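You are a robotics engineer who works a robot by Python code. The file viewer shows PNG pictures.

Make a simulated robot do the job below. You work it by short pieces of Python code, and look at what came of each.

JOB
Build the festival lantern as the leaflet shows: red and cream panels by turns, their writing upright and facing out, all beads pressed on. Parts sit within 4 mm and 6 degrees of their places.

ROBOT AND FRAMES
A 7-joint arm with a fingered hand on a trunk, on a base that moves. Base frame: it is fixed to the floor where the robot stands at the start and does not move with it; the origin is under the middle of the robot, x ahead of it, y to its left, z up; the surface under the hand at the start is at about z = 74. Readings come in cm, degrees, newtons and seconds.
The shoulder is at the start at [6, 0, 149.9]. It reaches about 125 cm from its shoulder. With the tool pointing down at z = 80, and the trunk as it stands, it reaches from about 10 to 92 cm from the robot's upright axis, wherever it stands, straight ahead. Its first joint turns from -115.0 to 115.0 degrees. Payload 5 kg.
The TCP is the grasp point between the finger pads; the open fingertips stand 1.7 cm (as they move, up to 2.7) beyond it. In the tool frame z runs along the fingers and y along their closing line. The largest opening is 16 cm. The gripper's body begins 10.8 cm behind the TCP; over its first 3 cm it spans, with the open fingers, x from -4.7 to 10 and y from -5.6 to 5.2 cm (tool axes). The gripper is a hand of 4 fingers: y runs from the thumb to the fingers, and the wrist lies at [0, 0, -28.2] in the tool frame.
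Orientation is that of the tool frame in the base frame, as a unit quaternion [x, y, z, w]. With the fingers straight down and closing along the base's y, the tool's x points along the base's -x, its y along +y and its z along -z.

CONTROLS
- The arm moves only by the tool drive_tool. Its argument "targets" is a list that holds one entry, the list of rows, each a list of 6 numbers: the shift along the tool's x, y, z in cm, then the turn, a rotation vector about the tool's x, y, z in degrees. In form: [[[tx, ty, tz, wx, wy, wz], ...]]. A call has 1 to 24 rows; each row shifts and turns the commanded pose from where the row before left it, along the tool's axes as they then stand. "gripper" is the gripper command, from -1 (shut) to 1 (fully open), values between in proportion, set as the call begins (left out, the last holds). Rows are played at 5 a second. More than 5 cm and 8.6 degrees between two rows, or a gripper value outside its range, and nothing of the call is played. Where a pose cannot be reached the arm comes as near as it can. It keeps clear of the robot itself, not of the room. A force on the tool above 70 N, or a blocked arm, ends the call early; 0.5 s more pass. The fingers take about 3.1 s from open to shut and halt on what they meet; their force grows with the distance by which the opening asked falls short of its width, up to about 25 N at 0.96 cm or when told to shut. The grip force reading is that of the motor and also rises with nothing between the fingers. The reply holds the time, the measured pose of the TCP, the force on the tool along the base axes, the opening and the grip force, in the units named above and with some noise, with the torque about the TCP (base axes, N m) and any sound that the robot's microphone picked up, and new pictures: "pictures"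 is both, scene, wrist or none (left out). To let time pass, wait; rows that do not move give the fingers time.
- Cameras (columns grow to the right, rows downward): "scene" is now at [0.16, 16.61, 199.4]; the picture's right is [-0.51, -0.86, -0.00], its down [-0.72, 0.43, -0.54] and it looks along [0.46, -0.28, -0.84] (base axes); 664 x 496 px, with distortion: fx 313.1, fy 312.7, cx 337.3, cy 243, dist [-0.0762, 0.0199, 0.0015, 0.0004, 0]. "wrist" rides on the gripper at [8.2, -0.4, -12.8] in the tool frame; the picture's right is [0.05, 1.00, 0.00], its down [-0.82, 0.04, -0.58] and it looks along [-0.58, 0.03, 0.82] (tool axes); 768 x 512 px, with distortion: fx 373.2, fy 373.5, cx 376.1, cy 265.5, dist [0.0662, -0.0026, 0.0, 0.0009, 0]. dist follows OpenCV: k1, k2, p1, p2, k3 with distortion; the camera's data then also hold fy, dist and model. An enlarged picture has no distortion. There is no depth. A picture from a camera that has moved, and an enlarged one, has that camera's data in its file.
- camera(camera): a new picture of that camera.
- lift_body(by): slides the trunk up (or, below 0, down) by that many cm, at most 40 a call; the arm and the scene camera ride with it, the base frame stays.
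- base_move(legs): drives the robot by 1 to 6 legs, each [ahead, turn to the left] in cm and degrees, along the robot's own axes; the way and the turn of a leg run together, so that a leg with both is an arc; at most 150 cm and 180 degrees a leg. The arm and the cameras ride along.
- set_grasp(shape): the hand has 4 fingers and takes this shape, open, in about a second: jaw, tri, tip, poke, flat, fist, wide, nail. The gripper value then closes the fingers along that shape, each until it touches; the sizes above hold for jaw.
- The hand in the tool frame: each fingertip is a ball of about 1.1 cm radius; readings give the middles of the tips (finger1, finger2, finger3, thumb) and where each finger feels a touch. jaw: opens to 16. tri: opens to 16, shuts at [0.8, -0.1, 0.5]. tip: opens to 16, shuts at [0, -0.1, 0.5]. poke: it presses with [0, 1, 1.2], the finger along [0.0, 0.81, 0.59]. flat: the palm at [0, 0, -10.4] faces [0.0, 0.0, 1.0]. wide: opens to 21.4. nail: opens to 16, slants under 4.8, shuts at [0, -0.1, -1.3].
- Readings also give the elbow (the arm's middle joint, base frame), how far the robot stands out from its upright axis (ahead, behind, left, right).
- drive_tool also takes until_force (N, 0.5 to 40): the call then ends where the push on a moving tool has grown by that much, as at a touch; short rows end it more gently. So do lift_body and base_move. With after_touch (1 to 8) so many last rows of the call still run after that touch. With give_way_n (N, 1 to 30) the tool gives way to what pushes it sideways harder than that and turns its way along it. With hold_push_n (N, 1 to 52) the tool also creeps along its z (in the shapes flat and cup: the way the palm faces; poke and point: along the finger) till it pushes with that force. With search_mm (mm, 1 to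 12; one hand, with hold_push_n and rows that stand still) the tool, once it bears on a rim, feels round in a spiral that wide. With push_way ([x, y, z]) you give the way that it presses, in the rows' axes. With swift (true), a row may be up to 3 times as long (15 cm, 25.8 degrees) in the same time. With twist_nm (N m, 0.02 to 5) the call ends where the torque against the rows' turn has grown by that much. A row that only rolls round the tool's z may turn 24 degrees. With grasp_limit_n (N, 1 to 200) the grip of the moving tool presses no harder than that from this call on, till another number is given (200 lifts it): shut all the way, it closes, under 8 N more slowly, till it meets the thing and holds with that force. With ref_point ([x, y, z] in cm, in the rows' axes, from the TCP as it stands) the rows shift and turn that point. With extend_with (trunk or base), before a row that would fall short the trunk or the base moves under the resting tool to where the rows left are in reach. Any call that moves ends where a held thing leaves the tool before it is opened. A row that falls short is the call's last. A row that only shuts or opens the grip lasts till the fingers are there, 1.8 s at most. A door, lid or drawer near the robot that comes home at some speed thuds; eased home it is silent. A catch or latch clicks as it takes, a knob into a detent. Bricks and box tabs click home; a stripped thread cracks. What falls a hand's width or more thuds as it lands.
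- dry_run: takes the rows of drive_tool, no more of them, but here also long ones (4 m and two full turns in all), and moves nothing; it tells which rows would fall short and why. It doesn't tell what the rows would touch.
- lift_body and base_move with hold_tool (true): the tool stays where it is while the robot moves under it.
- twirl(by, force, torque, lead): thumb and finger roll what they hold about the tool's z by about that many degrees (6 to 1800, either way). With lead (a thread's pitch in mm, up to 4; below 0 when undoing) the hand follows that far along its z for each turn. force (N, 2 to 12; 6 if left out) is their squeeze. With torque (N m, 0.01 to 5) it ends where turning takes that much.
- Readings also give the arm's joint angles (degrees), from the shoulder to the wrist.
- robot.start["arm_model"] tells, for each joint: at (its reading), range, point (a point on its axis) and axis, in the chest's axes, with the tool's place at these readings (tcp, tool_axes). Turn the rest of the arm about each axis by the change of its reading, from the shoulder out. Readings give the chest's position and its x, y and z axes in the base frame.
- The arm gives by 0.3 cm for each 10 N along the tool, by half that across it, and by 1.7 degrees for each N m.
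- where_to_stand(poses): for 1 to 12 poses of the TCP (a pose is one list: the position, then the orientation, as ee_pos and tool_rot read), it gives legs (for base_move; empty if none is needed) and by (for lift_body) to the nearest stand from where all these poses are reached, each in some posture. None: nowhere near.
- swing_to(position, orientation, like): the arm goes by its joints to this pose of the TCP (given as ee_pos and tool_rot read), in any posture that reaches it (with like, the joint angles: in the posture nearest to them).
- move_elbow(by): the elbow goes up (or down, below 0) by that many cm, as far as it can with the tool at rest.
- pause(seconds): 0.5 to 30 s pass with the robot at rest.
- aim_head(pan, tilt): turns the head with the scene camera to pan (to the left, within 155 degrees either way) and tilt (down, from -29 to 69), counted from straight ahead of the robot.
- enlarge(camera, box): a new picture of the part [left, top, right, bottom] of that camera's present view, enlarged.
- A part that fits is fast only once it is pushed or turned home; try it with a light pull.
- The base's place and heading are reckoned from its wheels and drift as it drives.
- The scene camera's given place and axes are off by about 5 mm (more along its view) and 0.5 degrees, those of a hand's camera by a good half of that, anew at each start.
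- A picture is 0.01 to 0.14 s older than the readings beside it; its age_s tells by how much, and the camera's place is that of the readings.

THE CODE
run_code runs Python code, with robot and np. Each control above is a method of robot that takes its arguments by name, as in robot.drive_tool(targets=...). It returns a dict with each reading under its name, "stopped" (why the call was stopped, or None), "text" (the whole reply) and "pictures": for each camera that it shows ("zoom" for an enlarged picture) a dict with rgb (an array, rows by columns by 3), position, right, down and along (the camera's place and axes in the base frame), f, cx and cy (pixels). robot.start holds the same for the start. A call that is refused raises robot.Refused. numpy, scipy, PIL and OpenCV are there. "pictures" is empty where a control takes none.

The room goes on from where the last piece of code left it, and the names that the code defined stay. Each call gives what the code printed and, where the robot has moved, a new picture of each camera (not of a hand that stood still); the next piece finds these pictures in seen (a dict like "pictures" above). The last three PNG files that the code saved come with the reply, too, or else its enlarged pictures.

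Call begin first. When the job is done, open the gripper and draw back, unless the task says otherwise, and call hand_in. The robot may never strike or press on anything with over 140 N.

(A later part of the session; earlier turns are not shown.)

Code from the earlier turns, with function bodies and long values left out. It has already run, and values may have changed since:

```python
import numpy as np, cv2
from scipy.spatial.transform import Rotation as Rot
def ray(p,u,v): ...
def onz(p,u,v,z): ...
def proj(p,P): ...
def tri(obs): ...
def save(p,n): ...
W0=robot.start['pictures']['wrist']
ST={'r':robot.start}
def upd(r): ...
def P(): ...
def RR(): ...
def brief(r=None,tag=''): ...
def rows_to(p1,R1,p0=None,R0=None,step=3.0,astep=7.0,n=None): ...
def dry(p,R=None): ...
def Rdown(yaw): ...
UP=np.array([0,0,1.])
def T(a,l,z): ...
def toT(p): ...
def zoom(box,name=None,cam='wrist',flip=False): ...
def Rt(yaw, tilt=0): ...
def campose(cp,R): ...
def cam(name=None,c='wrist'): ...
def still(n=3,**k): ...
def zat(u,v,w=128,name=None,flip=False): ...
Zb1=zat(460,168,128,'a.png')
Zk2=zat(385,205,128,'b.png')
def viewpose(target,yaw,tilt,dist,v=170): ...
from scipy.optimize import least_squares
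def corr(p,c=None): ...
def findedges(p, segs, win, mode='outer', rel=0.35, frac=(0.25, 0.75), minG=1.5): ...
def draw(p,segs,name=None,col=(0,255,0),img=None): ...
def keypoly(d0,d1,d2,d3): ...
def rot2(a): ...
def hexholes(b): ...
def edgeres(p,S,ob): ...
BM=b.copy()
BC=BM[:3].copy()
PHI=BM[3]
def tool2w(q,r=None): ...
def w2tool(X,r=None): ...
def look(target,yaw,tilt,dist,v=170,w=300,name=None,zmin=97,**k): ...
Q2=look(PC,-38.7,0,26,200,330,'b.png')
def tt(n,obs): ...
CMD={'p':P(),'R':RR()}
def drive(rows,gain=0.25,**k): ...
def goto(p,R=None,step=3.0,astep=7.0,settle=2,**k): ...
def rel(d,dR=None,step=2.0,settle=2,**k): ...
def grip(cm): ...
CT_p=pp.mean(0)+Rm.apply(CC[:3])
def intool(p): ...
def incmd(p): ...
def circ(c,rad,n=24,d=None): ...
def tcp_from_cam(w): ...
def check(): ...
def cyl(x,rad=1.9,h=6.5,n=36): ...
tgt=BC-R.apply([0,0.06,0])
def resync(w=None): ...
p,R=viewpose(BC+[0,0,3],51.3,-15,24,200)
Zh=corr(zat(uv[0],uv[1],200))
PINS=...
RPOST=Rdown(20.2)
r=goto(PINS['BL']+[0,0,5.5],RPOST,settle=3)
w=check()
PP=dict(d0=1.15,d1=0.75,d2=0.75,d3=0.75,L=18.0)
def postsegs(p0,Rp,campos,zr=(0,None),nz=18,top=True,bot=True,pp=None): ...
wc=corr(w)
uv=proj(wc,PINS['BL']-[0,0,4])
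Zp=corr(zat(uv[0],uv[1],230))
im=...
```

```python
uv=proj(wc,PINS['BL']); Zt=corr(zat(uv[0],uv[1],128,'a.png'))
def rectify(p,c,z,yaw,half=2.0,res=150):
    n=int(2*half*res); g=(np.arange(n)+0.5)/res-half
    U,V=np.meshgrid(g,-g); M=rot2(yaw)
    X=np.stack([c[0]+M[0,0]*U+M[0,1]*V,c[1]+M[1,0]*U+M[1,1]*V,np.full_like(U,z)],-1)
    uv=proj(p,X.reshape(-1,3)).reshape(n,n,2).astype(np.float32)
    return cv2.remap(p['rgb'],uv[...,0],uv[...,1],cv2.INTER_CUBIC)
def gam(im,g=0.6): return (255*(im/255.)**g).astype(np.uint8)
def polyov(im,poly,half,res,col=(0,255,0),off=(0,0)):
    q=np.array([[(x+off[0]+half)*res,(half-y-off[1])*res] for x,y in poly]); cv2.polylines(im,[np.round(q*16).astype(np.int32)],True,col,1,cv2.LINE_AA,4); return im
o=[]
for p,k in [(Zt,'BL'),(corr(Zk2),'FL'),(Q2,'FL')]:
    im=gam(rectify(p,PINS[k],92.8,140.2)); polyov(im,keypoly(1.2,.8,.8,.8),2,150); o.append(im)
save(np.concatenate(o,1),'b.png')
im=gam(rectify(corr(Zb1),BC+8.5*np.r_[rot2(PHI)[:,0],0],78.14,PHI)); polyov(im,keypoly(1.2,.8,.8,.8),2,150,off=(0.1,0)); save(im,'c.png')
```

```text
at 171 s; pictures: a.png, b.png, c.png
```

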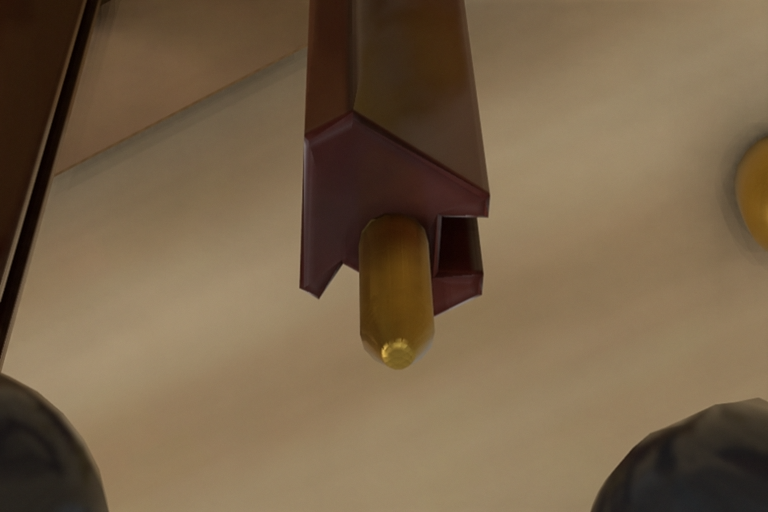

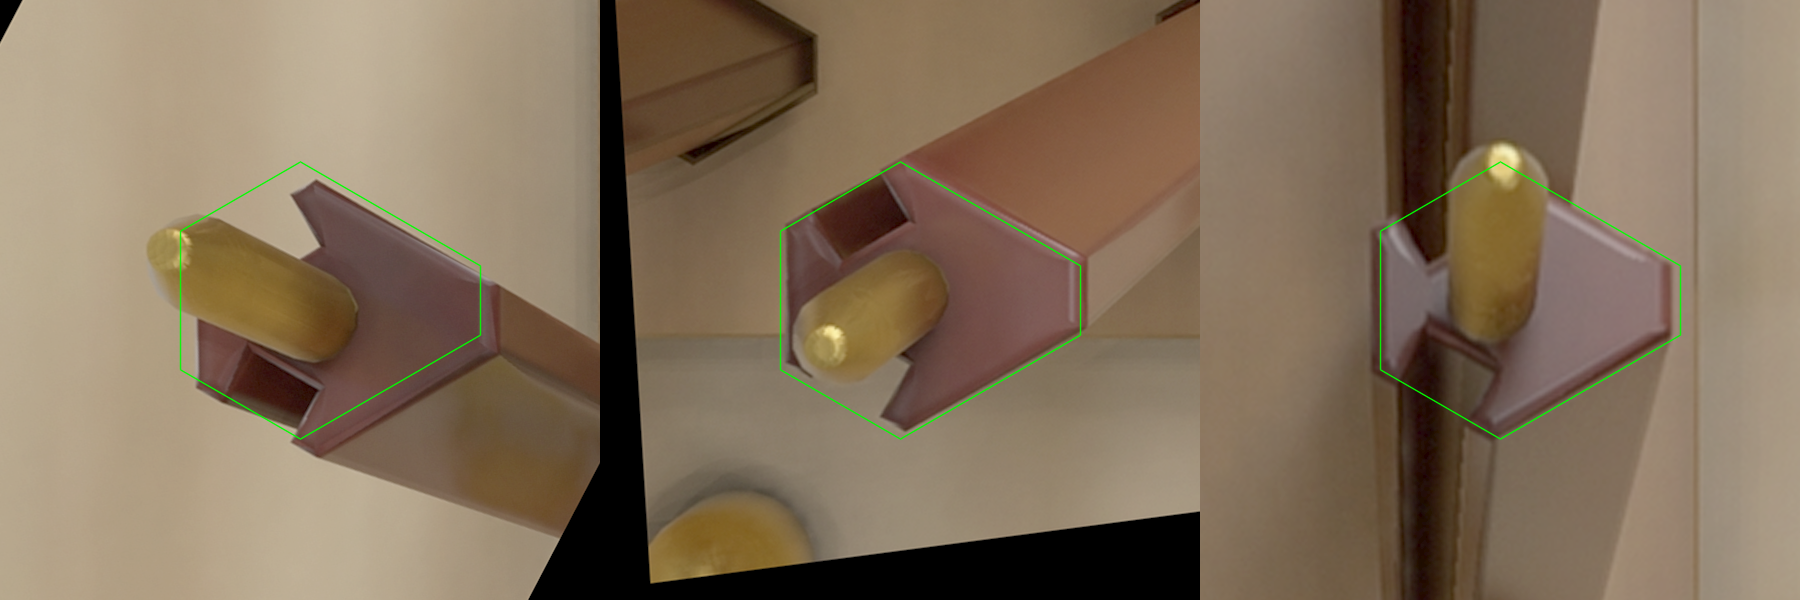

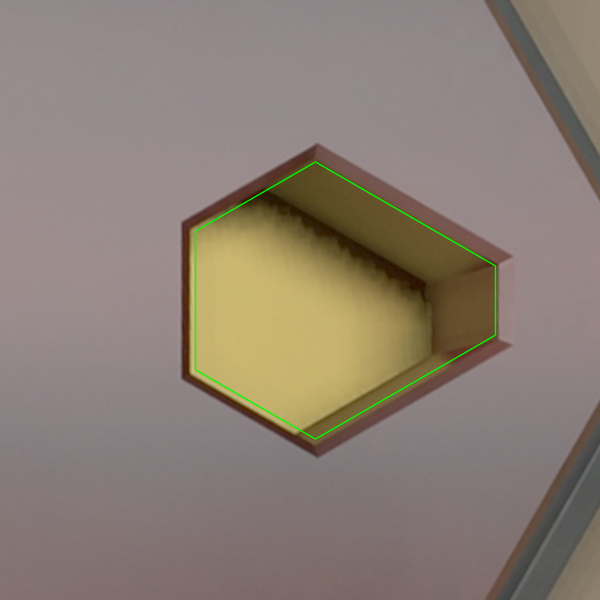

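```python
PP.update(d0=1.2,d1=0.8,d2=0.8,d3=0.8)
RX=Rot.from_euler('x',-2.8,degrees=True)
RP_T=RX.inv()*Rdown(20.2).inv()*Rot.from_euler('z',140.2,degrees=True)   # nominal post frame in tool
def fmask(p,pts,margin=1.12):
    # True where hidden by finger tips (tool-frame picture)
    ft=np.array(ST['r']['fingertips']); hid=np.zeros(len(pts),bool)
    balls=[(ft[1],1.1),(ft[1]+[0,0.9,-0.85],1.15),(ft[3],1.3),(ft[3]+[0,0.0,0.3],1.25),(ft[3]+[0,-0.7,-0.9],1.35)]
    d=pts-CT_p; ln=np.linalg.norm(d,axis=1); d=d/ln[:,None]
    for c_,r_ in balls:
        v=c_-CT_p; t=d@v; hid|=(np.linalg.norm(v-t[:,None]*d,axis=1)<r_*margin)&(t<ln+0.8)
    return hid
def postpose(x): return x[:3],Rot.from_rotvec(np.radians(x[3:6]))*RP_T
def fitpost(pics,x0,sig,zr=(0,None),bot=True,wins=(14,8,4,3),name=None,freeL=None,kinds=('sil','top','bot'),verbose=True):
    x=np.r_[x0,PP['L']].astype(float); x00=x.copy(); sig=np.r_[sig,freeL or 1e-3]
    def model(x):
        p0,Rp=postpose(x); return postsegs(p0,Rp,CT_p,zr=zr,bot=bot,pp=dict(PP,L=x[6]))
    for win in wins:
        S,K=model(x); hid=fmask(None,S.mean(1)); obs=[]
        for q in pics:
            sc=q['f']/1250.
            ob=findedges(q,S,max(3,int(win*sc)),'max',frac=(0.15,0.85))
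            obs.append([o for o in ob if not hid[o[0]] and K[o[0]][0] in kinds and not (K[o[0]][0]=='top' and K[o[0]][1]==0)])
        n0=len(S)
        def res(x):
            S,_=model(x)
            if len(S)!=n0: return np.full(sum(map(len,obs))+7,50.)
            return np.concatenate([edgeres(q,S,ob)*np.array([2.5 if K[o[0]][0] in('top','bot') else 1 for o in ob])*(1250./q['f'])**0.5 for q,ob in zip(pics,obs)]+[(x-x00)/sig])
        s=least_squares(res,x,loss='soft_l1',f_scale=1.0); x=s.x
    S,K=model(x)
    if verbose: print('fit',x,'med',round(float(np.median(np.abs(s.fun[:-7]))),2),'n',len(s.fun)-7)
    ims=[]
    for q,ob in zip(pics,obs):
        im=draw(q,S,img=gam(q['rgb'],0.7))
        for o in ob: cv2.circle(im,(int(round(o[1][0])),int(round(o[1][1]))),2,(255,255,0),-1)
        ims.append(im)
    if name: save(np.concatenate(ims,1),name)
    return x
def camnow():
    w=cam(); p_,R_=tcp_from_cam(w); return w,p_,R_
def zt(q,w,name=None):   # zoom at a tool-frame point
    uv=proj(intool(dict(W0)),q); return intool(zat(uv[0],uv[1],w,name))
def aimpost(k,h,name=None):
    w,p_,R_=camnow()
    x0=np.r_[R_.inv().apply(PINS[k]-p_),np.degrees((R_.inv()*Rot.from_euler('z',140.2,degrees=True)*RP_T.inv()).as_rotvec())]
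    q=zt(x0[:3]+[0,0,3.5],250)
    x=fitpost([q],x0,[0.3,0.3,0.08,1,0.5,2],zr=(0,16),bot=False,name=name)
    top=p_+R_.apply(x[:3]); print('post top world',toT(top),'tcp',toT(p_))
    want=np.array([0,0,0.5])+RP_T.apply([0,0,1.6])
    d=R_.apply(x[:3]-want)+[0,0,h]
    return d,x
RPOST=Rdown(20.2)*RX
r=goto(PINS['BL']+[0,0,4.5],RPOST,settle=3); check()
d,x=aimpost('BL',3.0,'a.png'); print(toT(d))
```

```text
cmd [81.78 23.33 97.3 ] read [81.7  23.26 97.3 ] cam [81.65 23.23 97.19] rot err cam [-0.06  0.02 -0.15] F [-0.7, -0.1, 0.5] gap 3.15 0.1
fit [ 0.05  0.02  4.43 -0.42 -0.71 -2.52 18.  ] med 0.22 n 39
post top world [81.73 23.46 92.76] tcp [81.65 23.23 97.19]
[ 0.07  0.2  -2.53]
at 172 s; pictures: scene, wrist, a.png
```

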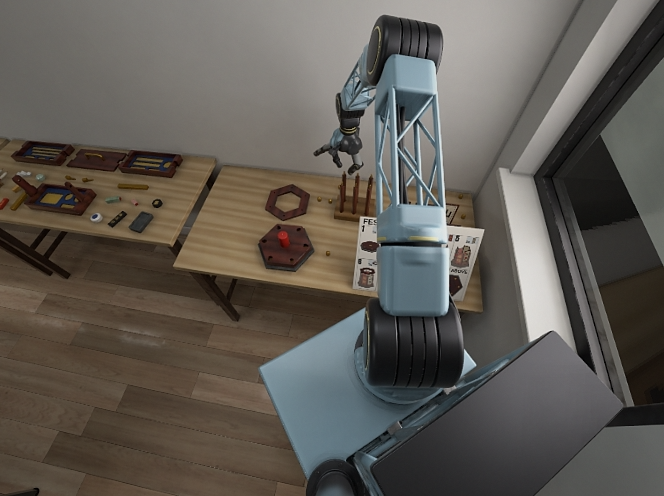

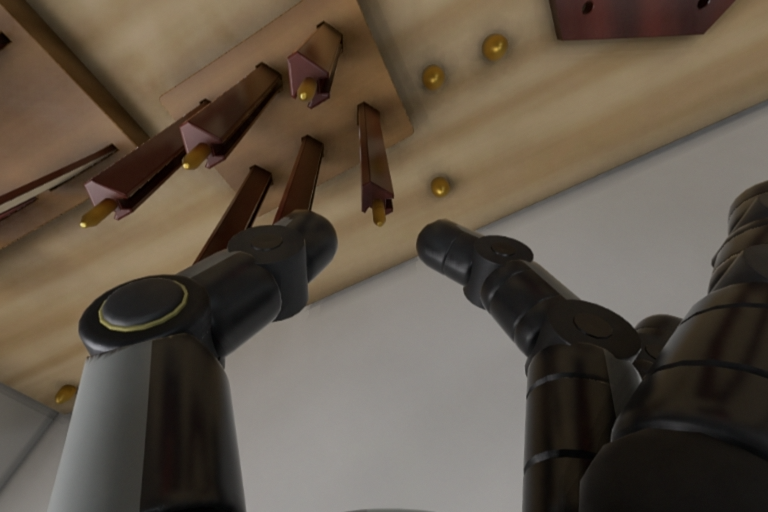

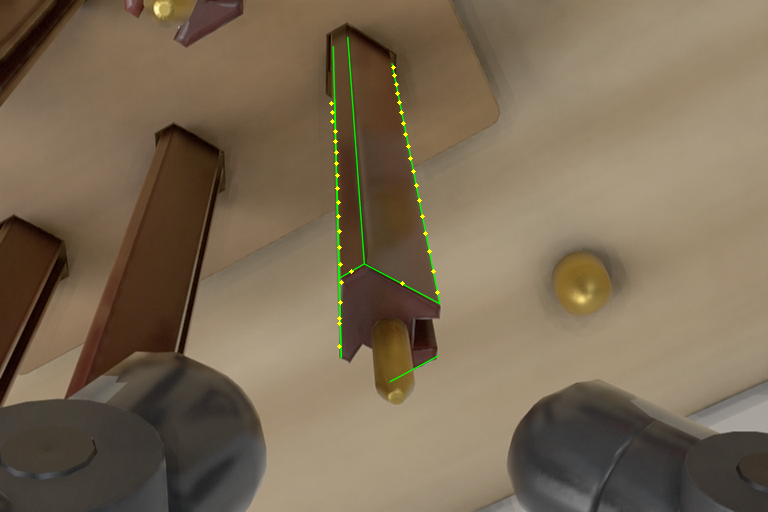

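```python
def postsegs(p0,Rp,campos,zr=(0,None),nz=18,top=True,bot=True,pp=None):
    pp=pp or PP
    V=keypoly(pp['d0'],pp['d1'],pp['d2'],pp['d3']); Lp=pp['L']
    ns=np.radians([180,240,300,0,60,120]); N=np.c_[np.cos(ns),np.sin(ns)]
    ds=np.array([pp['d3'],pp['d2'],pp['d1'],pp['d0'],pp['d1'],pp['d2']])
    cl=Rp.inv().apply(np.array(campos)-p0); fr=(N@cl[:2]-ds)>0
    if 'fr' in pp: fr=pp['fr']
    S=[];K=[]
    z1=zr[1] if zr[1] is not None else Lp
    zs=np.linspace(zr[0],z1,nz+1)
    for j in range(6):
        f1,f2=fr[j],fr[(j+1)%6]
        if f1 or f2:
            for k in range(nz):
                S.append([[*V[j],-zs[k]],[*V[j],-zs[k+1]]]); K.append(('sil' if f1!=f2 else 'crease',j,zs[k]))
    def sub(a,b_,z,n,key):
        for i in range(n): S.append([[*(a+(b_-a)*i/n),z],[*(a+(b_-a)*(i+1)/n),z]]); K.append(key)
    for j in range(6):
        a,b_=V[j-1],V[j]
        if top:
            if j in (0,2,3,4): sub(a,b_,0 if fr[j] else -0.02,{0:4,2:3,3:1,4:3}[j],('top',j+10,0))
            else:
                t=(b_-a)/np.linalg.norm(b_-a); m=N[j]*0.8
                g=[m-0.335*t,m-0.335*t-0.4*N[j],m+0.335*t-0.4*N[j],m+0.335*t]
                for u,v in [(g[0],g[1]),(g[2],g[3])]:
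                    e=v-u; nn=np.array([e[1],-e[0]])
                    if nn@(np.array(pp.get('cl',cl))[:2]-u)<0: sub(u,v,0,1,('top',j+20,0))
        if bot and fr[j]: sub(a,b_,-Lp,3 if np.linalg.norm(b_-a)>0.8 else 1,('bot',j,Lp))
    S=np.array(S); postsegs.last=(fr,cl)
    return Rp.apply(S.reshape(-1,3)).reshape(-1,2,3)+p0,K
def pinmask(x,pts):
    p0,Rp=postpose(x); d=pts-CT_p; d/=np.linalg.norm(d,axis=1)[:,None]; hid=np.zeros(len(pts),bool)
    for h in np.linspace(0,2.0,11):
        v=p0+Rp.apply([0,0,h])-CT_p; t=d@v; hid|=np.linalg.norm(v-t[:,None]*d,axis=1)<0.42
    return hid
def fitpost(pics,x0,sig,zr=(0,None),bot=True,wins=(14,8,4,3),name=None,freeL=None,kinds=('sil','top','bot'),verbose=True):
    x=np.r_[x0[:6],PP['L']].astype(float); x00=x.copy(); sig=np.r_[sig,freeL or 1e-3]
    def model(x,**k):
        p0,Rp=postpose(x); return postsegs(p0,Rp,CT_p,zr=zr,bot=bot,pp=dict(PP,L=x[6],**k))
    for win in wins:
        S,K=model(x); fr,cl=postsegs.last; hid=fmask(None,S.mean(1))|pinmask(x,S.mean(1)); obs=[]
        for q in pics:
            sc=q['f']/1250.
            ob=findedges(q,S,max(3,int(win*sc)),'max',frac=(0.2,0.8))
            obs.append([o for o in ob if not hid[o[0]] and K[o[0]][0] in kinds and not (K[o[0]][1]>=20 and win>8)])
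        def res(x):
            S,_=model(x,fr=fr,cl=cl)
            return np.concatenate([edgeres(q,S,ob)*np.array([1.5 if K[o[0]][0] in('top','bot') else 1 for o in ob])*(1250./q['f'])**0.5 for q,ob in zip(pics,obs)]+[(x-x00)/sig])
        s=least_squares(res,x,loss='soft_l1',f_scale=1.0); x=s.x
    S,K=model(x,fr=fr,cl=cl)
    if verbose: print('fit',x,'med',round(float(np.median(np.abs(s.fun[:-7]))),2),'n',len(s.fun)-7)
    ims=[]
    for q,ob in zip(pics,obs):
        im=draw(q,S,img=gam(q['rgb'],0.7))
        for o in ob: cv2.circle(im,(int(round(o[1][0])),int(round(o[1][1]))),2,(255,255,0),-1)
        ims.append(im)
    if name: save(np.concatenate(ims,1),name)
    return x
r=rel(d,step=1,until_force=3,settle=3); check()
d,x=aimpost('BL',0,'a.png'); print(toT(d))
r=rel(d,step=0.6,until_force=3,settle=3); check()
d,x=aimpost('BL',0,'b.png'); print(toT(d))
```

```text
cmd [81.85 23.53 94.77] read [81.83 23.53 94.69] cam [81.83 23.59 94.63] rot err cam [0.04 0.17 0.05] F [0.0, -0.3, 1.1] gap 3.15 0.1
fit [-0.03 -0.2   1.83 -0.3  -0.33 -0.32 18.  ] med 0.3 n 46
post top world [81.79 23.48 92.79] tcp [81.83 23.59 94.63]
[-0.06 -0.13 -2.94]
cmd [81.79 23.4  91.84] read [81.72 23.25 91.76] cam [81.54 23.35 91.68] rot err cam [ 0.01  0.14 -0.07] F [0.5, -0.5, -0.9] gap 3.15 0.0
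fit [-0.1   0.17 -1.11 -0.35 -0.41 -1.91 18.  ] med 0.25 n 43
post top world [81.69 23.4  92.8 ] tcp [81.54 23.35 91.68]
[0.13 0.03 0.02]
at 175 s; pictures: scene, wrist, a.png, b.png
```

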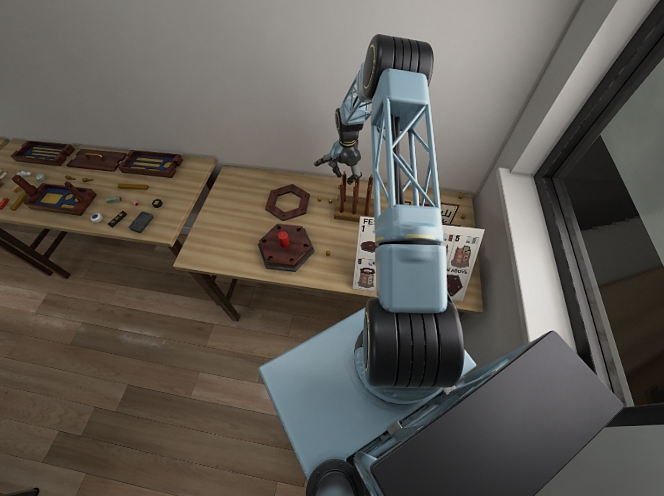

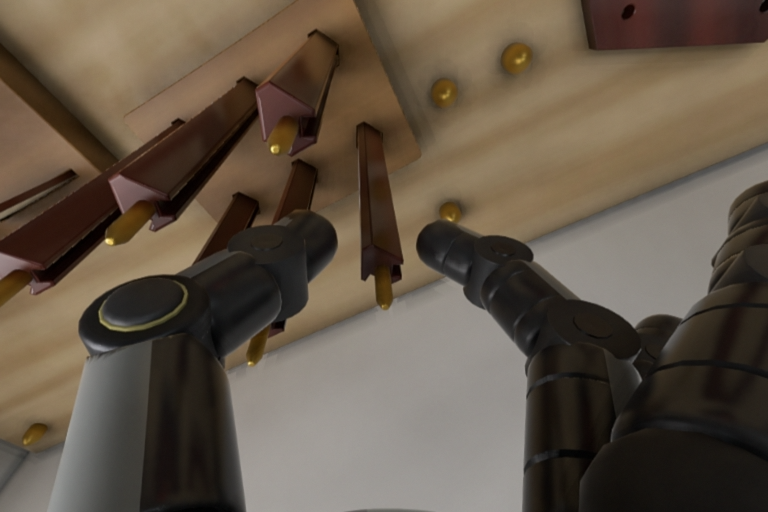

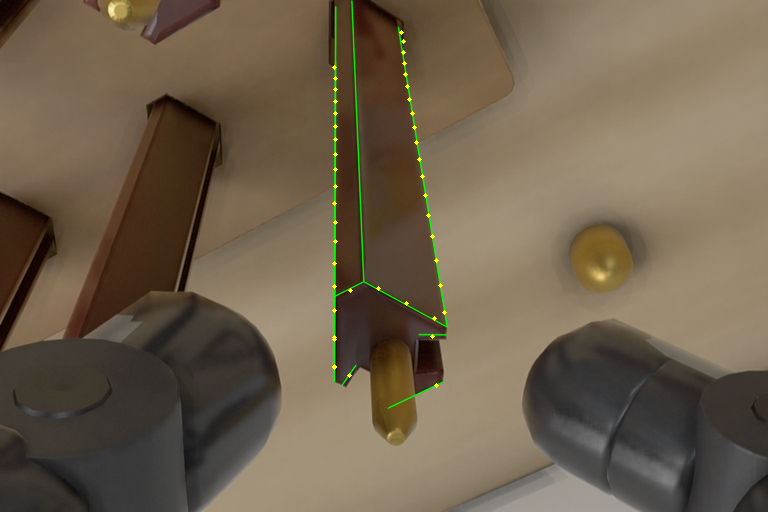

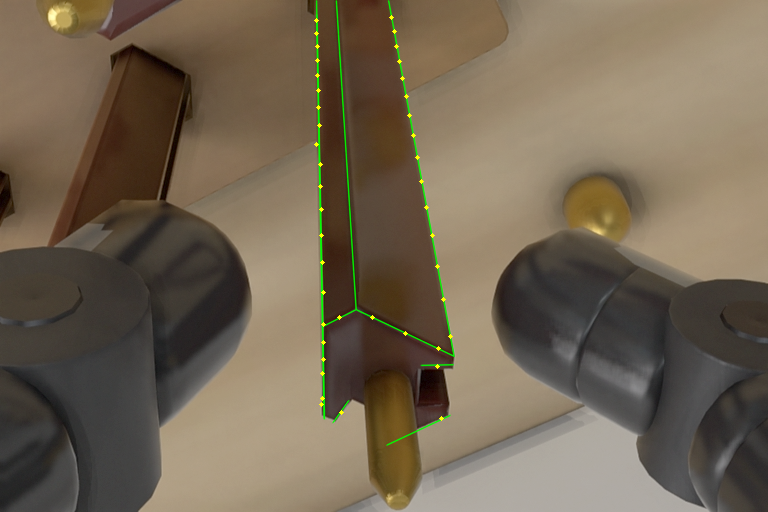

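```python
r=rel(d,settle=3); check()
d,x=aimpost('BL',0); print(toT(d))
r=still(1,gripper=-1,grasp_limit_n=20); r=still(4); print(r['fingertips'],r.get('touch'),r['mean force']); check()
d,x=aimpost('BL',0,'a.png'); print(toT(d))
```

```text
cmd [81.92 23.42 91.86] read [81.85 23.34 91.75] cam [81.71 23.4  91.61] rot err cam [ 0.06  0.13 -0.15] F [-0.3, 0.7, -0.5] gap 3.15 0.0
fit [ 0.08  0.05 -1.19 -0.23 -0.08 -0.55 18.  ] med 0.21 n 38
post top world [81.64 23.43 92.79] tcp [81.71 23.4  91.61]
[-0.09  0.01  0.09]
[[3.07, 9.65, 0.38], [-0.02, 1.56, 0.64], [-3.01, 9.69, 0.3], [0.05, -1.74, 0.38]] [None, [-0.07, 0.93, 0.64], None, [-0.01, -0.61, 0.36]] [-0.23, -0.22, -0.03]
cmd [81.92 23.42 91.86] read [81.85 23.34 91.74] cam [81.71 23.4  91.6 ] rot err cam [ 0.07  0.11 -0.15] F [-0.2, 0.0, -0.3] gap 1.09 19.8
fit [-0.06  0.21 -1.1   0.05 -1.65 -1.01 18.  ] med 0.43 n 37
post top world [81.85 23.5  92.71] tcp [81.71 23.4  91.6 ]
[0.12 0.08 0.01]
at 179 s; pictures: scene, wrist, a.png
```

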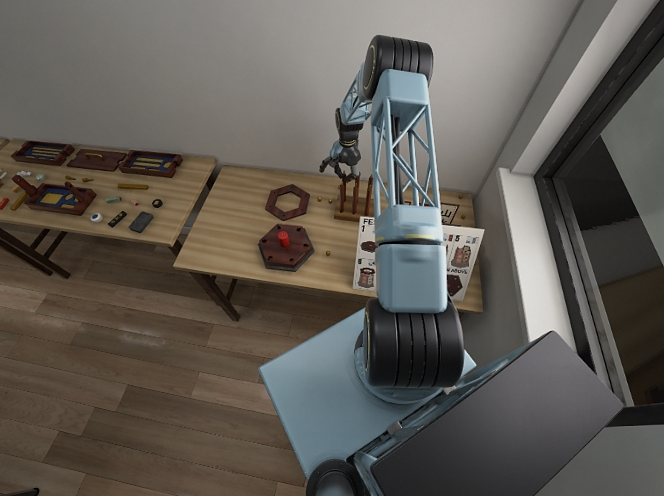

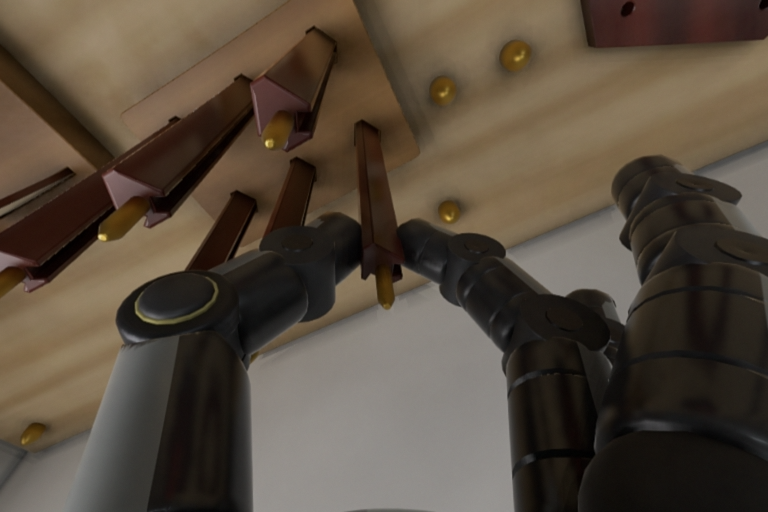

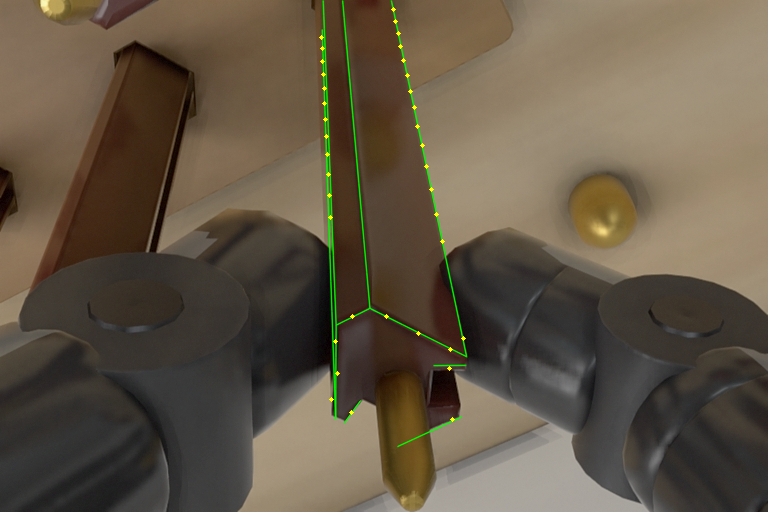

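```python
r=rel([0,0,3.0],step=0.3,until_force=5,settle=3); check()
def inhand(x0,name=None,freeL=None,sig=(0.2,0.3,0.1,3,3,4),wins=(20,12,6,3)):
    p0,Rp=postpose(x0); bt=p0+Rp.apply([0,0,-PP['L']])
    q1=zt(p0+Rp.apply([0,0,-4.5]),290); q2=zt(bt+[0,0,-2],128)
    x=fitpost([q1,q2],x0,sig,wins=wins,name=name,freeL=freeL)
    p0,Rp=postpose(x); print('foot in tool',p0+Rp.apply([0,0,-x[6]]))
    return x
x=inhand(np.r_[-0.03,0.21,-1.12,0,-0.5,-1],'a.png',freeL=0.5,sig=(0.1,0.3,0.1,2,0.4,3)); XH=x
```

```text
cmd [81.92 23.42 94.86] read [81.85 23.32 94.83] cam [81.77 23.39 94.74] rot err cam [ 0.05  0.22 -0.04] F [-0.6, 0.3, -0.3] gap 1.09 20.2
fit [-0.07  0.25 -1.02  0.72 -0.76 -3.6  19.68] med 0.47 n 70
foot in tool [-0.4  -0.95 18.62]
at 182 s; pictures: scene, wrist, a.png
```

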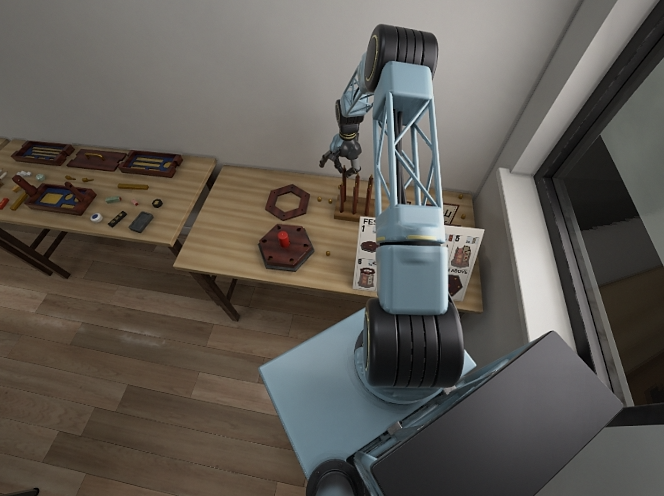

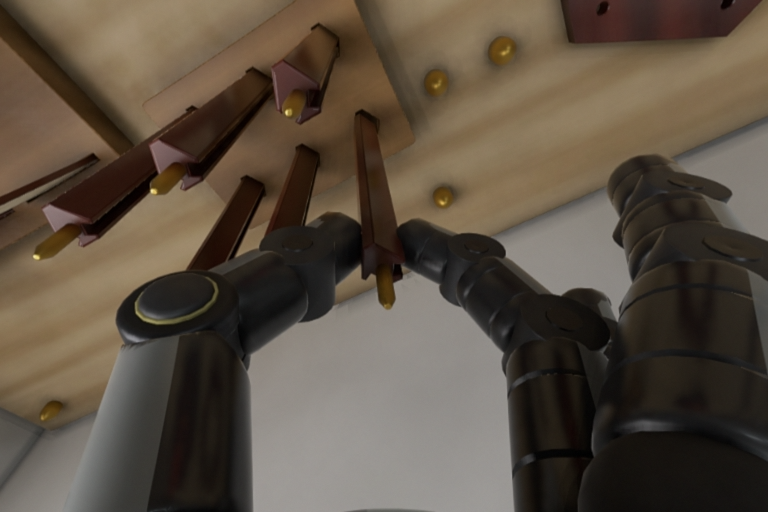

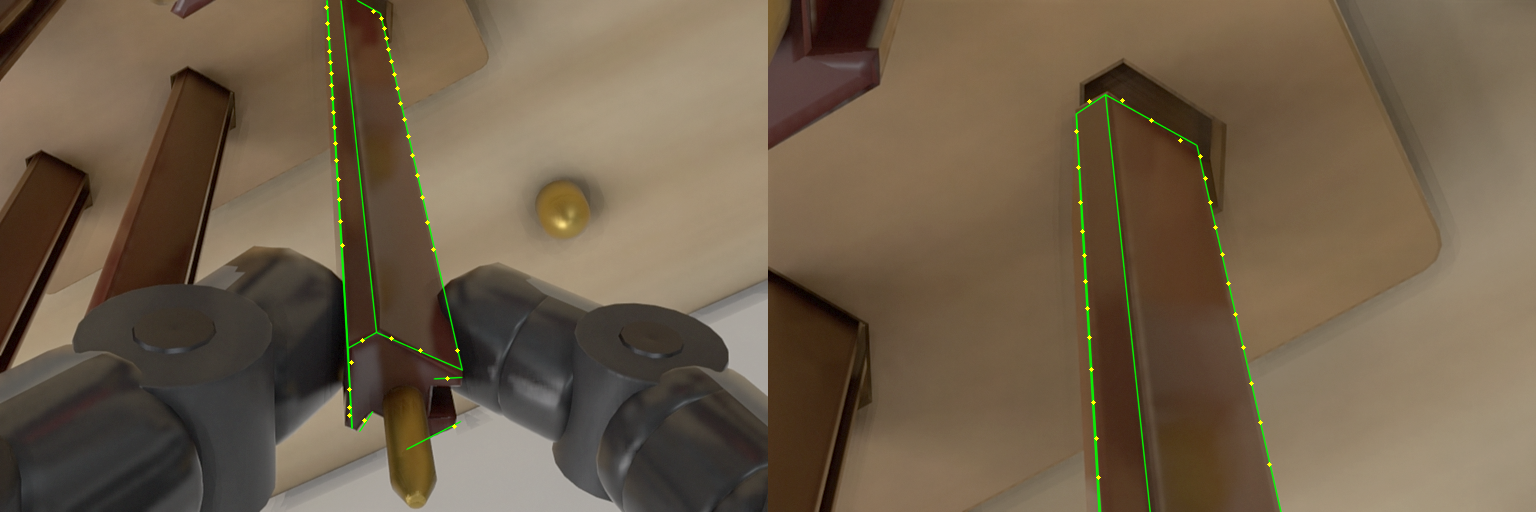

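```python
def fitpost(pics,x0,sig,zr=(0,None),bot=True,wins=(14,8,4,3),name=None,freeL=None,kinds=('sil','top','bot'),verbose=True):
    x=np.r_[x0[:6],PP['L']].astype(float); x00=x.copy(); sig=np.r_[sig,freeL or 1e-3]
    def model(x,**k):
        p0,Rp=postpose(x); return postsegs(p0,Rp,CT_p,zr=zr,bot=bot,pp=dict(PP,L=x[6],**k))
    for it,win in enumerate(wins):
        S,K=model(x); fr,cl=postsegs.last; hid=fmask(None,S.mean(1))|pinmask(x,S.mean(1)); obs=[]
        p0,Rp=postpose(x)
        for q in pics:
            sc=q['f']/1250.; wn=max(4,int(win*sc))
            ob=[o for o in findedges(q,S,wn,'max',frac=(0.2,0.8)) if K[o[0]][0]!='sil' or it==0]
            if it>0:
                for side,mode in ((1,'outer'),(-1,'inner')):
                    for o in findedges(q,S,wn,mode,frac=(0.1,0.9),rel=0.2,minG=1.5):
                        if K[o[0]][0]=='sil':
                            cu=proj(q,p0+Rp.apply([0,0,-K[o[0]][2]]))
                            if side*((o[1]-cu)@o[2])>0: ob.append(o)
            obs.append([o for o in ob if not hid[o[0]] and K[o[0]][0] in kinds and not (K[o[0]][1]>=20 and win>8)])
        def res(x):
            S,_=model(x,fr=fr,cl=cl)
            return np.concatenate([edgeres(q,S,ob)*np.array([1.5 if K[o[0]][0] in('top','bot') else 0.7 for o in ob])*(1250./q['f'])**0.5 for q,ob in zip(pics,obs)]+[(x-x00)/sig])
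        s=least_squares(res,x,loss='soft_l1',f_scale=1.0); x=s.x
    S,K=model(x,fr=fr,cl=cl)
    if verbose: print('fit',x,'med',round(float(np.median(np.abs(s.fun[:-7]))),2),'n',len(s.fun)-7)
    ims=[]
    for q,ob in zip(pics,obs):
        im=draw(q,S,img=gam(q['rgb'],0.7))
        for o in ob: cv2.circle(im,(int(round(o[1][0])),int(round(o[1][1]))),2,(255,255,0),-1)
        ims.append(im)
    fitpost.pics=pics; fitpost.ims=ims
    if name: save(np.concatenate(ims,1),name)
    return x
def inhand(x0,name=None,freeL=None,sig=(0.2,0.3,0.1,3,3,4),wins=(20,10,6,4,3)):
    p0,Rp=postpose(x0); bt=p0+Rp.apply([0,0,-PP['L']])
    q1=zt(p0+Rp.apply([0,0,-1]),160); q2=zt(bt+[0,0,-4],128)
    x=fitpost([q1,q2],x0,sig,wins=wins,name=name,freeL=freeL)
    p0,Rp=postpose(x); print('foot in tool',p0+Rp.apply([0,0,-x[6]]))
    return x
x=inhand(np.r_[-0.03,0.21,-1.12,0.7,-0.2,-1],'a.png',freeL=0.5,sig=(0.1,0.3,0.1,2,0.4,3),wins=(14,8,6,4,3)); XH=x
save(np.concatenate([gam(q['rgb'],0.6) for q in fitpost.pics],1),'b.png')
```

```text
fit [-0.05  0.21 -1.13  0.9  -0.16  3.25 18.33] med 0.13 n 43
foot in tool [-0.04 -0.97 17.16]
at 182 s; pictures: a.png, b.png
```

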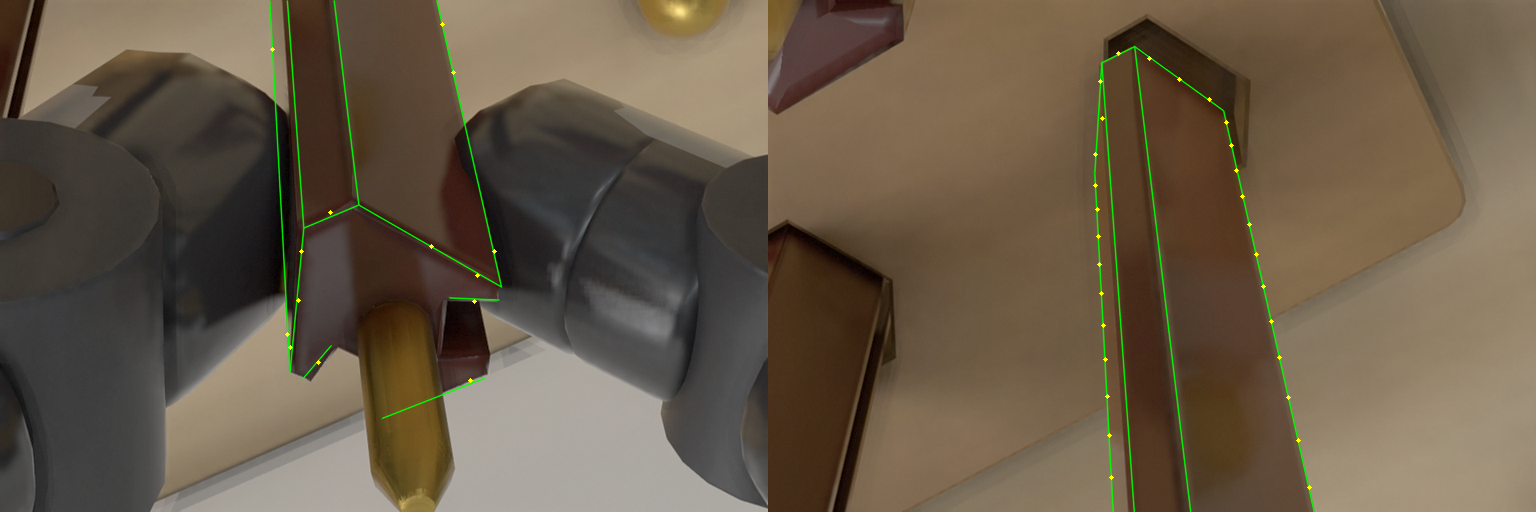

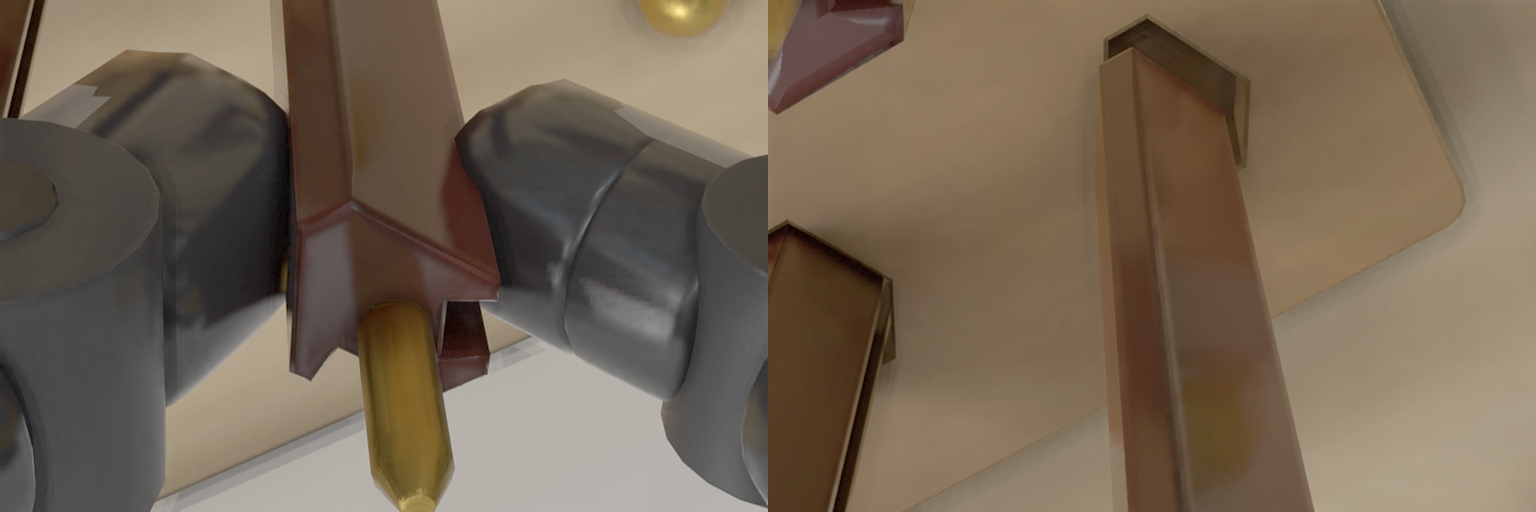

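```python
PP['L']=18.15
XH=np.r_[-0.05,0.21,-1.13,0.9,0.0,1.0]
def hole(k): return BC+np.r_[8.5*rot2(PHI+60*k)[:,0],0]
def posttool(k,h,x):
    p0,Rp=postpose(x); foot=p0+Rp.apply([0,0,-PP['L']])
    R=Rot.from_euler('z',PHI+60*k,degrees=True)*Rp.inv()
    return hole(k)+[0,0,h]-R.apply(foot),R
def rz(R): # heading of tool y
    y=R.apply([0,1,0]); return np.degrees(np.arctan2(y[1],y[0]))
r=goto([*CMD['p'][:2],115.5],step=2.5)
p,R=posttool(1,1.0,XH); print(toT(p),rz(R))
r=goto([p[0],p[1],115.5],R,step=2.5,astep=5)
r=goto(p+[0,0,3],R,step=2.5); r=goto(p,R,step=1,settle=3); check(); print(r['joint angles'])
def holefit(k,q,name=None,im=None,win=(14,6,4),x=None):
    # q: tool-frame zoom. returns hole centre in tool frame
    w,p_,R_=camnow()
    V=keypoly(1.295,0.895,0.895,0.895)@rot2(PHI+60*k).T
    def segs(d):
        c=hole(k)+[d[0],d[1],0]; Q=np.c_[V+c[:2],np.full(6,c[2])]; S=[]
        for j in range(6):
            a,b_=Q[j-1],Q[j]
            for i in range(3): S.append([a+(b_-a)*i/3,a+(b_-a)*(i+1)/3])
        return R_.inv().apply(np.array(S).reshape(-1,3)-p_).reshape(-1,2,3)
    # mask by held post
    p0,Rp=postpose(x); Vp=keypoly(1.2,.8,.8,.8)
    pts=np.r_[np.c_[Vp,np.full(6,-PP['L'])],np.c_[Vp,np.full(6,-8.)]]
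    hull=cv2.convexHull(proj(q,Rp.apply(pts)+p0).astype(np.float32))
    d=np.zeros(2)
    for it,wn in enumerate(win):
        S=segs(d); mid=proj(q,S.mean(1))
        ob=[o for o in findedges(q,S,wn,'outer',rel=0.3,frac=(0.1,0.9),minG=1.2) if cv2.pointPolygonTest(hull,tuple(map(float,o[1])),True)<-4 and cv2.pointPolygonTest(hull,tuple(map(float,mid[o[0]])),True)<-3]
        s=least_squares(lambda d:np.r_[edgeres(q,segs(d),ob),d/0.3],d,loss='soft_l1'); d=s.x
    im=draw(q,segs(d),img=im,col=(0,200,255))
    for o in ob: cv2.circle(im,(int(round(o[1][0])),int(round(o[1][1]))),2,(255,0,255),-1)
    print('hole shift',toT(np.r_[d,0]),'n',len(ob),'med',np.median(np.abs(s.fun)).round(2))
    return hole(k)+[d[0],d[1],0],p_,R_,im
def servo(k,x0,name='a.png',sig=(0.1,0.2,0.05,2,2,1.0),wins=(14,8,5,4,3)):
    x=inhand(x0,sig=sig,wins=wins); q1,q2=fitpost.pics; im1,im2=fitpost.ims
    H,p_,R_,im2=holefit(k,q2,im=im2,x=x)
    p0,Rp=postpose(x); foot=p_+R_.apply(p0+Rp.apply([0,0,-PP['L']]))
    e=(R_*Rp*Rot.from_euler('z',PHI+60*k,degrees=True).inv()).as_rotvec()
    print('foot-hole (table)',toT(foot-H),'post rot err',np.degrees(e))
    crop=lambda im:cv2.resize(im[0:200,234:534],(768,512),interpolation=cv2.INTER_CUBIC)
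    save(np.concatenate([np.concatenate([im1,im2],1),np.concatenate([crop(gam(q2['rgb'],0.55)),crop(im2)],1)],0),name)
    return x,foot-H,e,foot-p_
XH,err,e,lev=servo(1,XH)
```

```text
[46.94 47.88 96.15] -6.905482558486679
cmd [46.94 47.86 96.15] read [46.92 47.82 96.14] cam [46.79 47.88 96.13] rot err cam [-0.09 -0.03 -0.22] F [-0.1, -0.1, 0.5] gap 1.11 19.8
[-6.4, 47.5, 2.1, 112.8, -9.3, 16.4, 23.8]
fit [-0.09  0.21 -1.12  0.87  1.07  0.63 18.15] med 0.96 n 42
foot in tool [ 0.25 -0.95 16.99]
hole shift [0.1  0.02 0.  ] n 3 med 0.03
foot-hole (table) [-0.36  0.2   0.97] post rot err [ 0.89 -0.2   0.13]
at 191 s; pictures: scene, wrist, a.png
```

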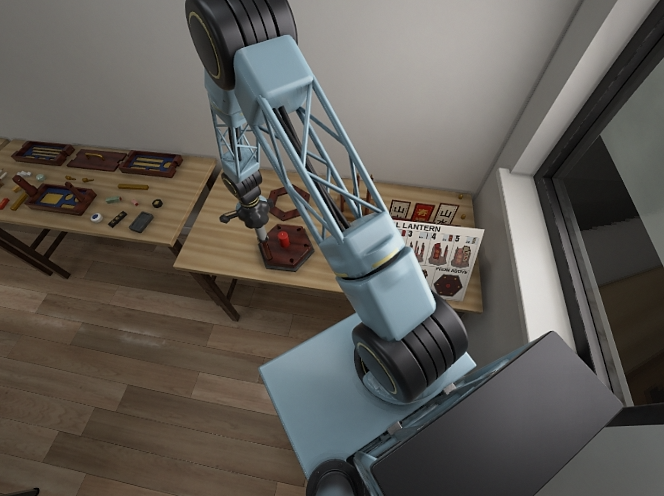

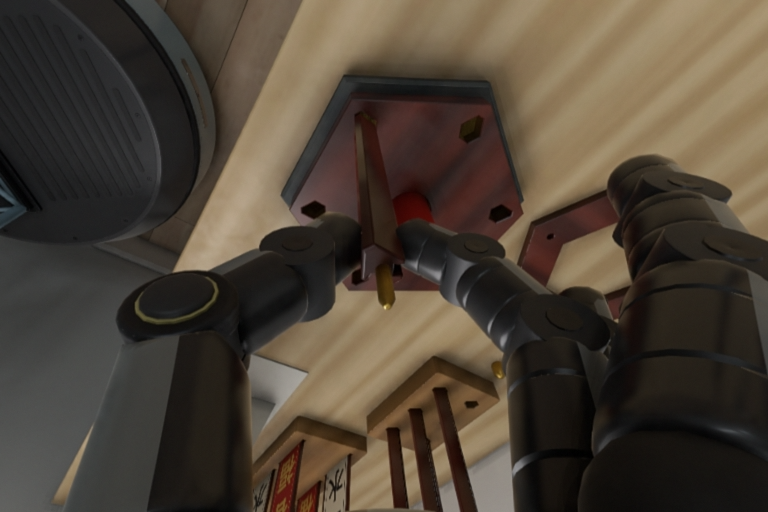

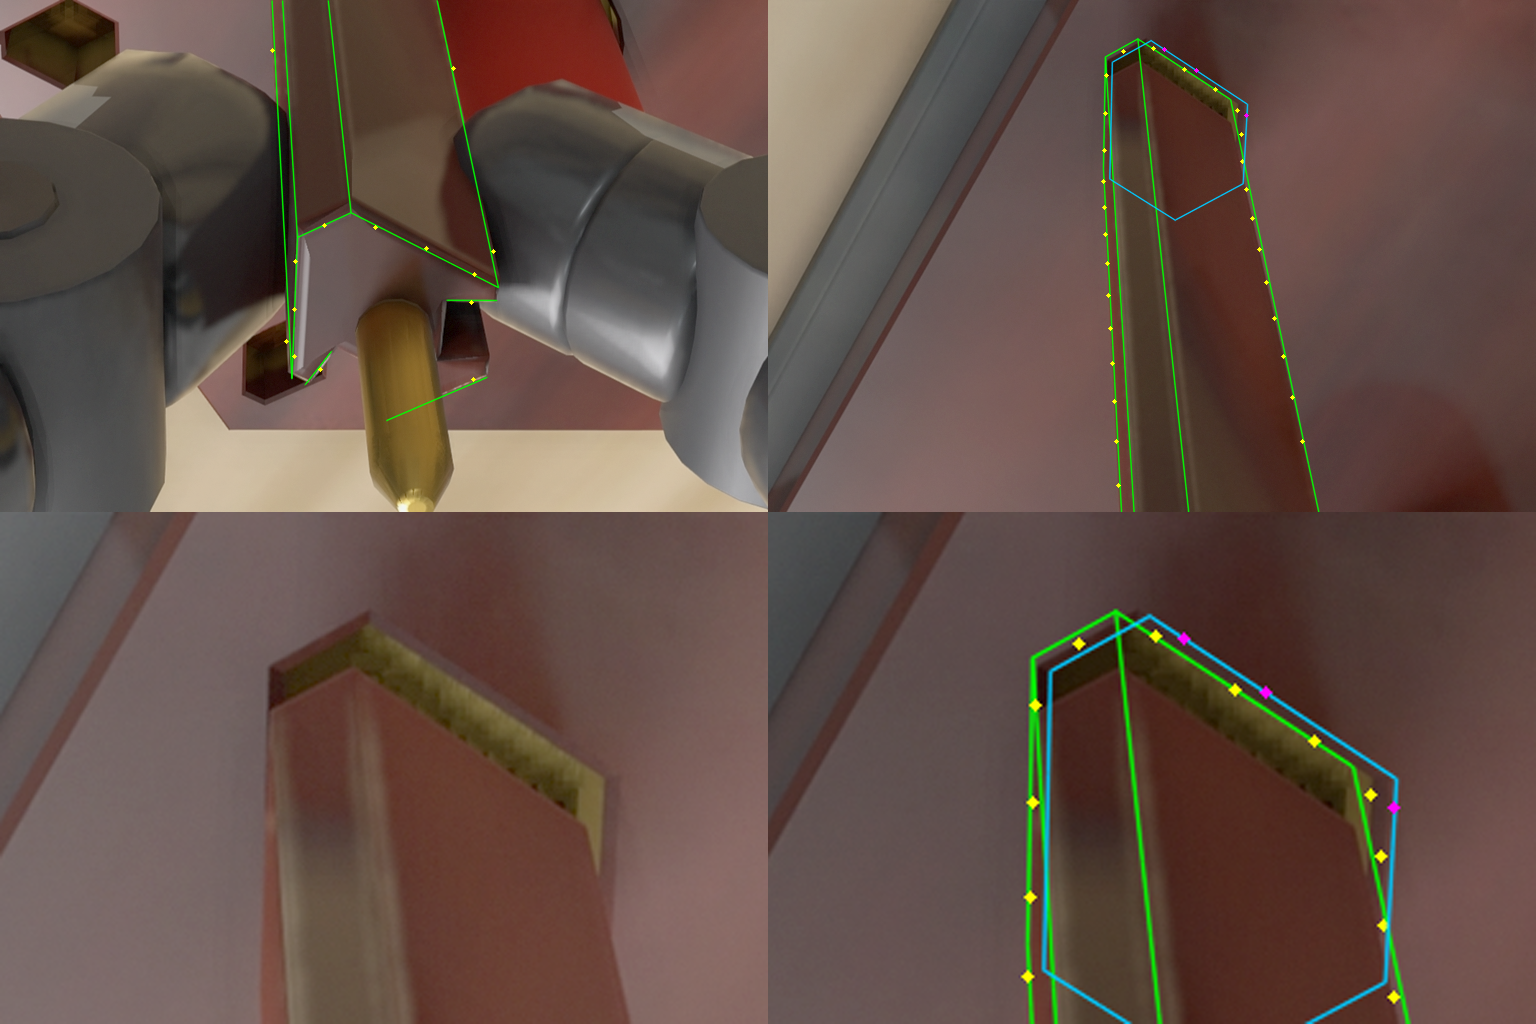

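```python
def uncrop(x,y): return 234+(x+0.5)*300/768-0.5,(y-512+0.5)*200/512-0.5
def manual(k,postpts,holepts,q=None,x=None):
    # three corners each: left, apex, right (vertices 2,3,4 of the key)
    q=q or fitpost.pics[1]; x=XH if x is None else x
    w,p_,R_=camnow(); p0,Rp=postpose(x); foot=p0+Rp.apply([0,0,-PP['L']]); nrm=Rp.apply([0,0,1])
    def hit(uv,c,n):
        o,d=ray(q,*uncrop(*uv)); return o+d*((c-o)@n)/(d@n)
    def proc(pts,V):
        pts=np.array(pts)[:,:2]; a=pts-pts.mean(0); b_=V-V.mean(0)
        ang=np.degrees(np.arctan2((b_[:,0]*a[:,1]-b_[:,1]*a[:,0]).sum(),(a*b_).sum()))
        return pts.mean(0)-V.mean(0),ang,np.linalg.norm(a)/np.linalg.norm(b_)
    M=rot2(PHI+60*k)
    F=np.array([p_+R_.apply(hit(uv,foot,nrm)) for uv in postpts])
    H=np.array([p_+R_.apply(hit(uv,R_.inv().apply(hole(k)-p_),R_.inv().apply(UP))) for uv in holepts])
    f,fa,fs=proc(F,keypoly(1.2,.8,.8,.8)[2:5]@M.T); h,ha,hs=proc(H,keypoly(1.3,.9,.9,.9)[2:5]@M.T)
    print('foot',toT(np.r_[f,F[:,2].mean()]),round(fa,1),round(fs,3),'hole',toT(np.r_[h,78.14]),round(ha,1),round(hs,3),'model',toT(hole(k)))
    print('foot in tool',R_.inv().apply(np.r_[f,F[:,2].mean()]-p_))
    return np.r_[f-h,F[:,2].mean()-78.14]
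err=manual(1,[(270,712),(356,668),(586,826)],[(270,665),(371,611),(620,775)]); print(toT(err))
```

```text
foot [47.29 48.45 79.13] 78.1 0.997 hole [47.47 48.52 78.14] 82.3 1.004 model [47.08 47.91 78.14]
foot in tool [ 0.28 -0.39 17.02]
[-0.18 -0.07  0.99]
at 191 s; pictures: none, as the robot has not moved
```

```python
def manual(k,postpts,holepts,q=None,x=None):
    q=q or fitpost.pics[1]; x=XH if x is None else x
    w,p_,R_=camnow(); p0,Rp=postpose(x); foot=p0+Rp.apply([0,0,-PP['L']]); nrm=Rp.apply([0,0,1])
    def hit(uv,c,n):
        o,d=ray(q,*uncrop(*uv)); return o+d*((c-o)@n)/(d@n)
    def proc(pts,V):
        pts=np.array(pts)[:,:2]; a=pts-pts.mean(0); b_=V-V.mean(0)
        ang=np.degrees(np.arctan2((b_[:,0]*a[:,1]-b_[:,1]*a[:,0]).sum(),(a*b_).sum()))
        return pts.mean(0)-V.mean(0),ang,np.linalg.norm(a)/np.linalg.norm(b_)
    M=rot2(PHI+60*k)
    F=np.array([p_+R_.apply(hit(uv,foot,nrm)) for uv in postpts])
    H=np.array([p_+R_.apply(hit(uv,R_.inv().apply(hole(k)-p_),R_.inv().apply(UP))) for uv in holepts])
    f,fa,fs=proc(F,keypoly(1.2,.8,.8,.8)[[3,2,1]]@M.T); h,ha,hs=proc(H,keypoly(1.3,.9,.9,.9)[[3,2,1]]@M.T)
    print('foot',toT(np.r_[f,F[:,2].mean()]),round(fa,1),round(fs,3),'hole',toT(np.r_[h,78.14]),round(ha,1),round(hs,3),'model',toT(hole(k)))
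    print('foot in tool',R_.inv().apply(np.r_[f,F[:,2].mean()]-p_))
    return np.r_[f-h,F[:,2].mean()-78.14]
err=manual(1,[(270,712),(356,668),(586,826)],[(270,665),(371,611),(620,775)]); print(toT(err))
```

```text
foot [46.99 47.92 79.13] -1.2 0.997 hole [47.13 47.92 78.14] -0.2 1.004 model [47.08 47.91 78.14]
foot in tool [-0.02 -0.92 16.98]
[-0.14  0.    0.99]
at 191 s; pictures: none, as the robot has not moved
```

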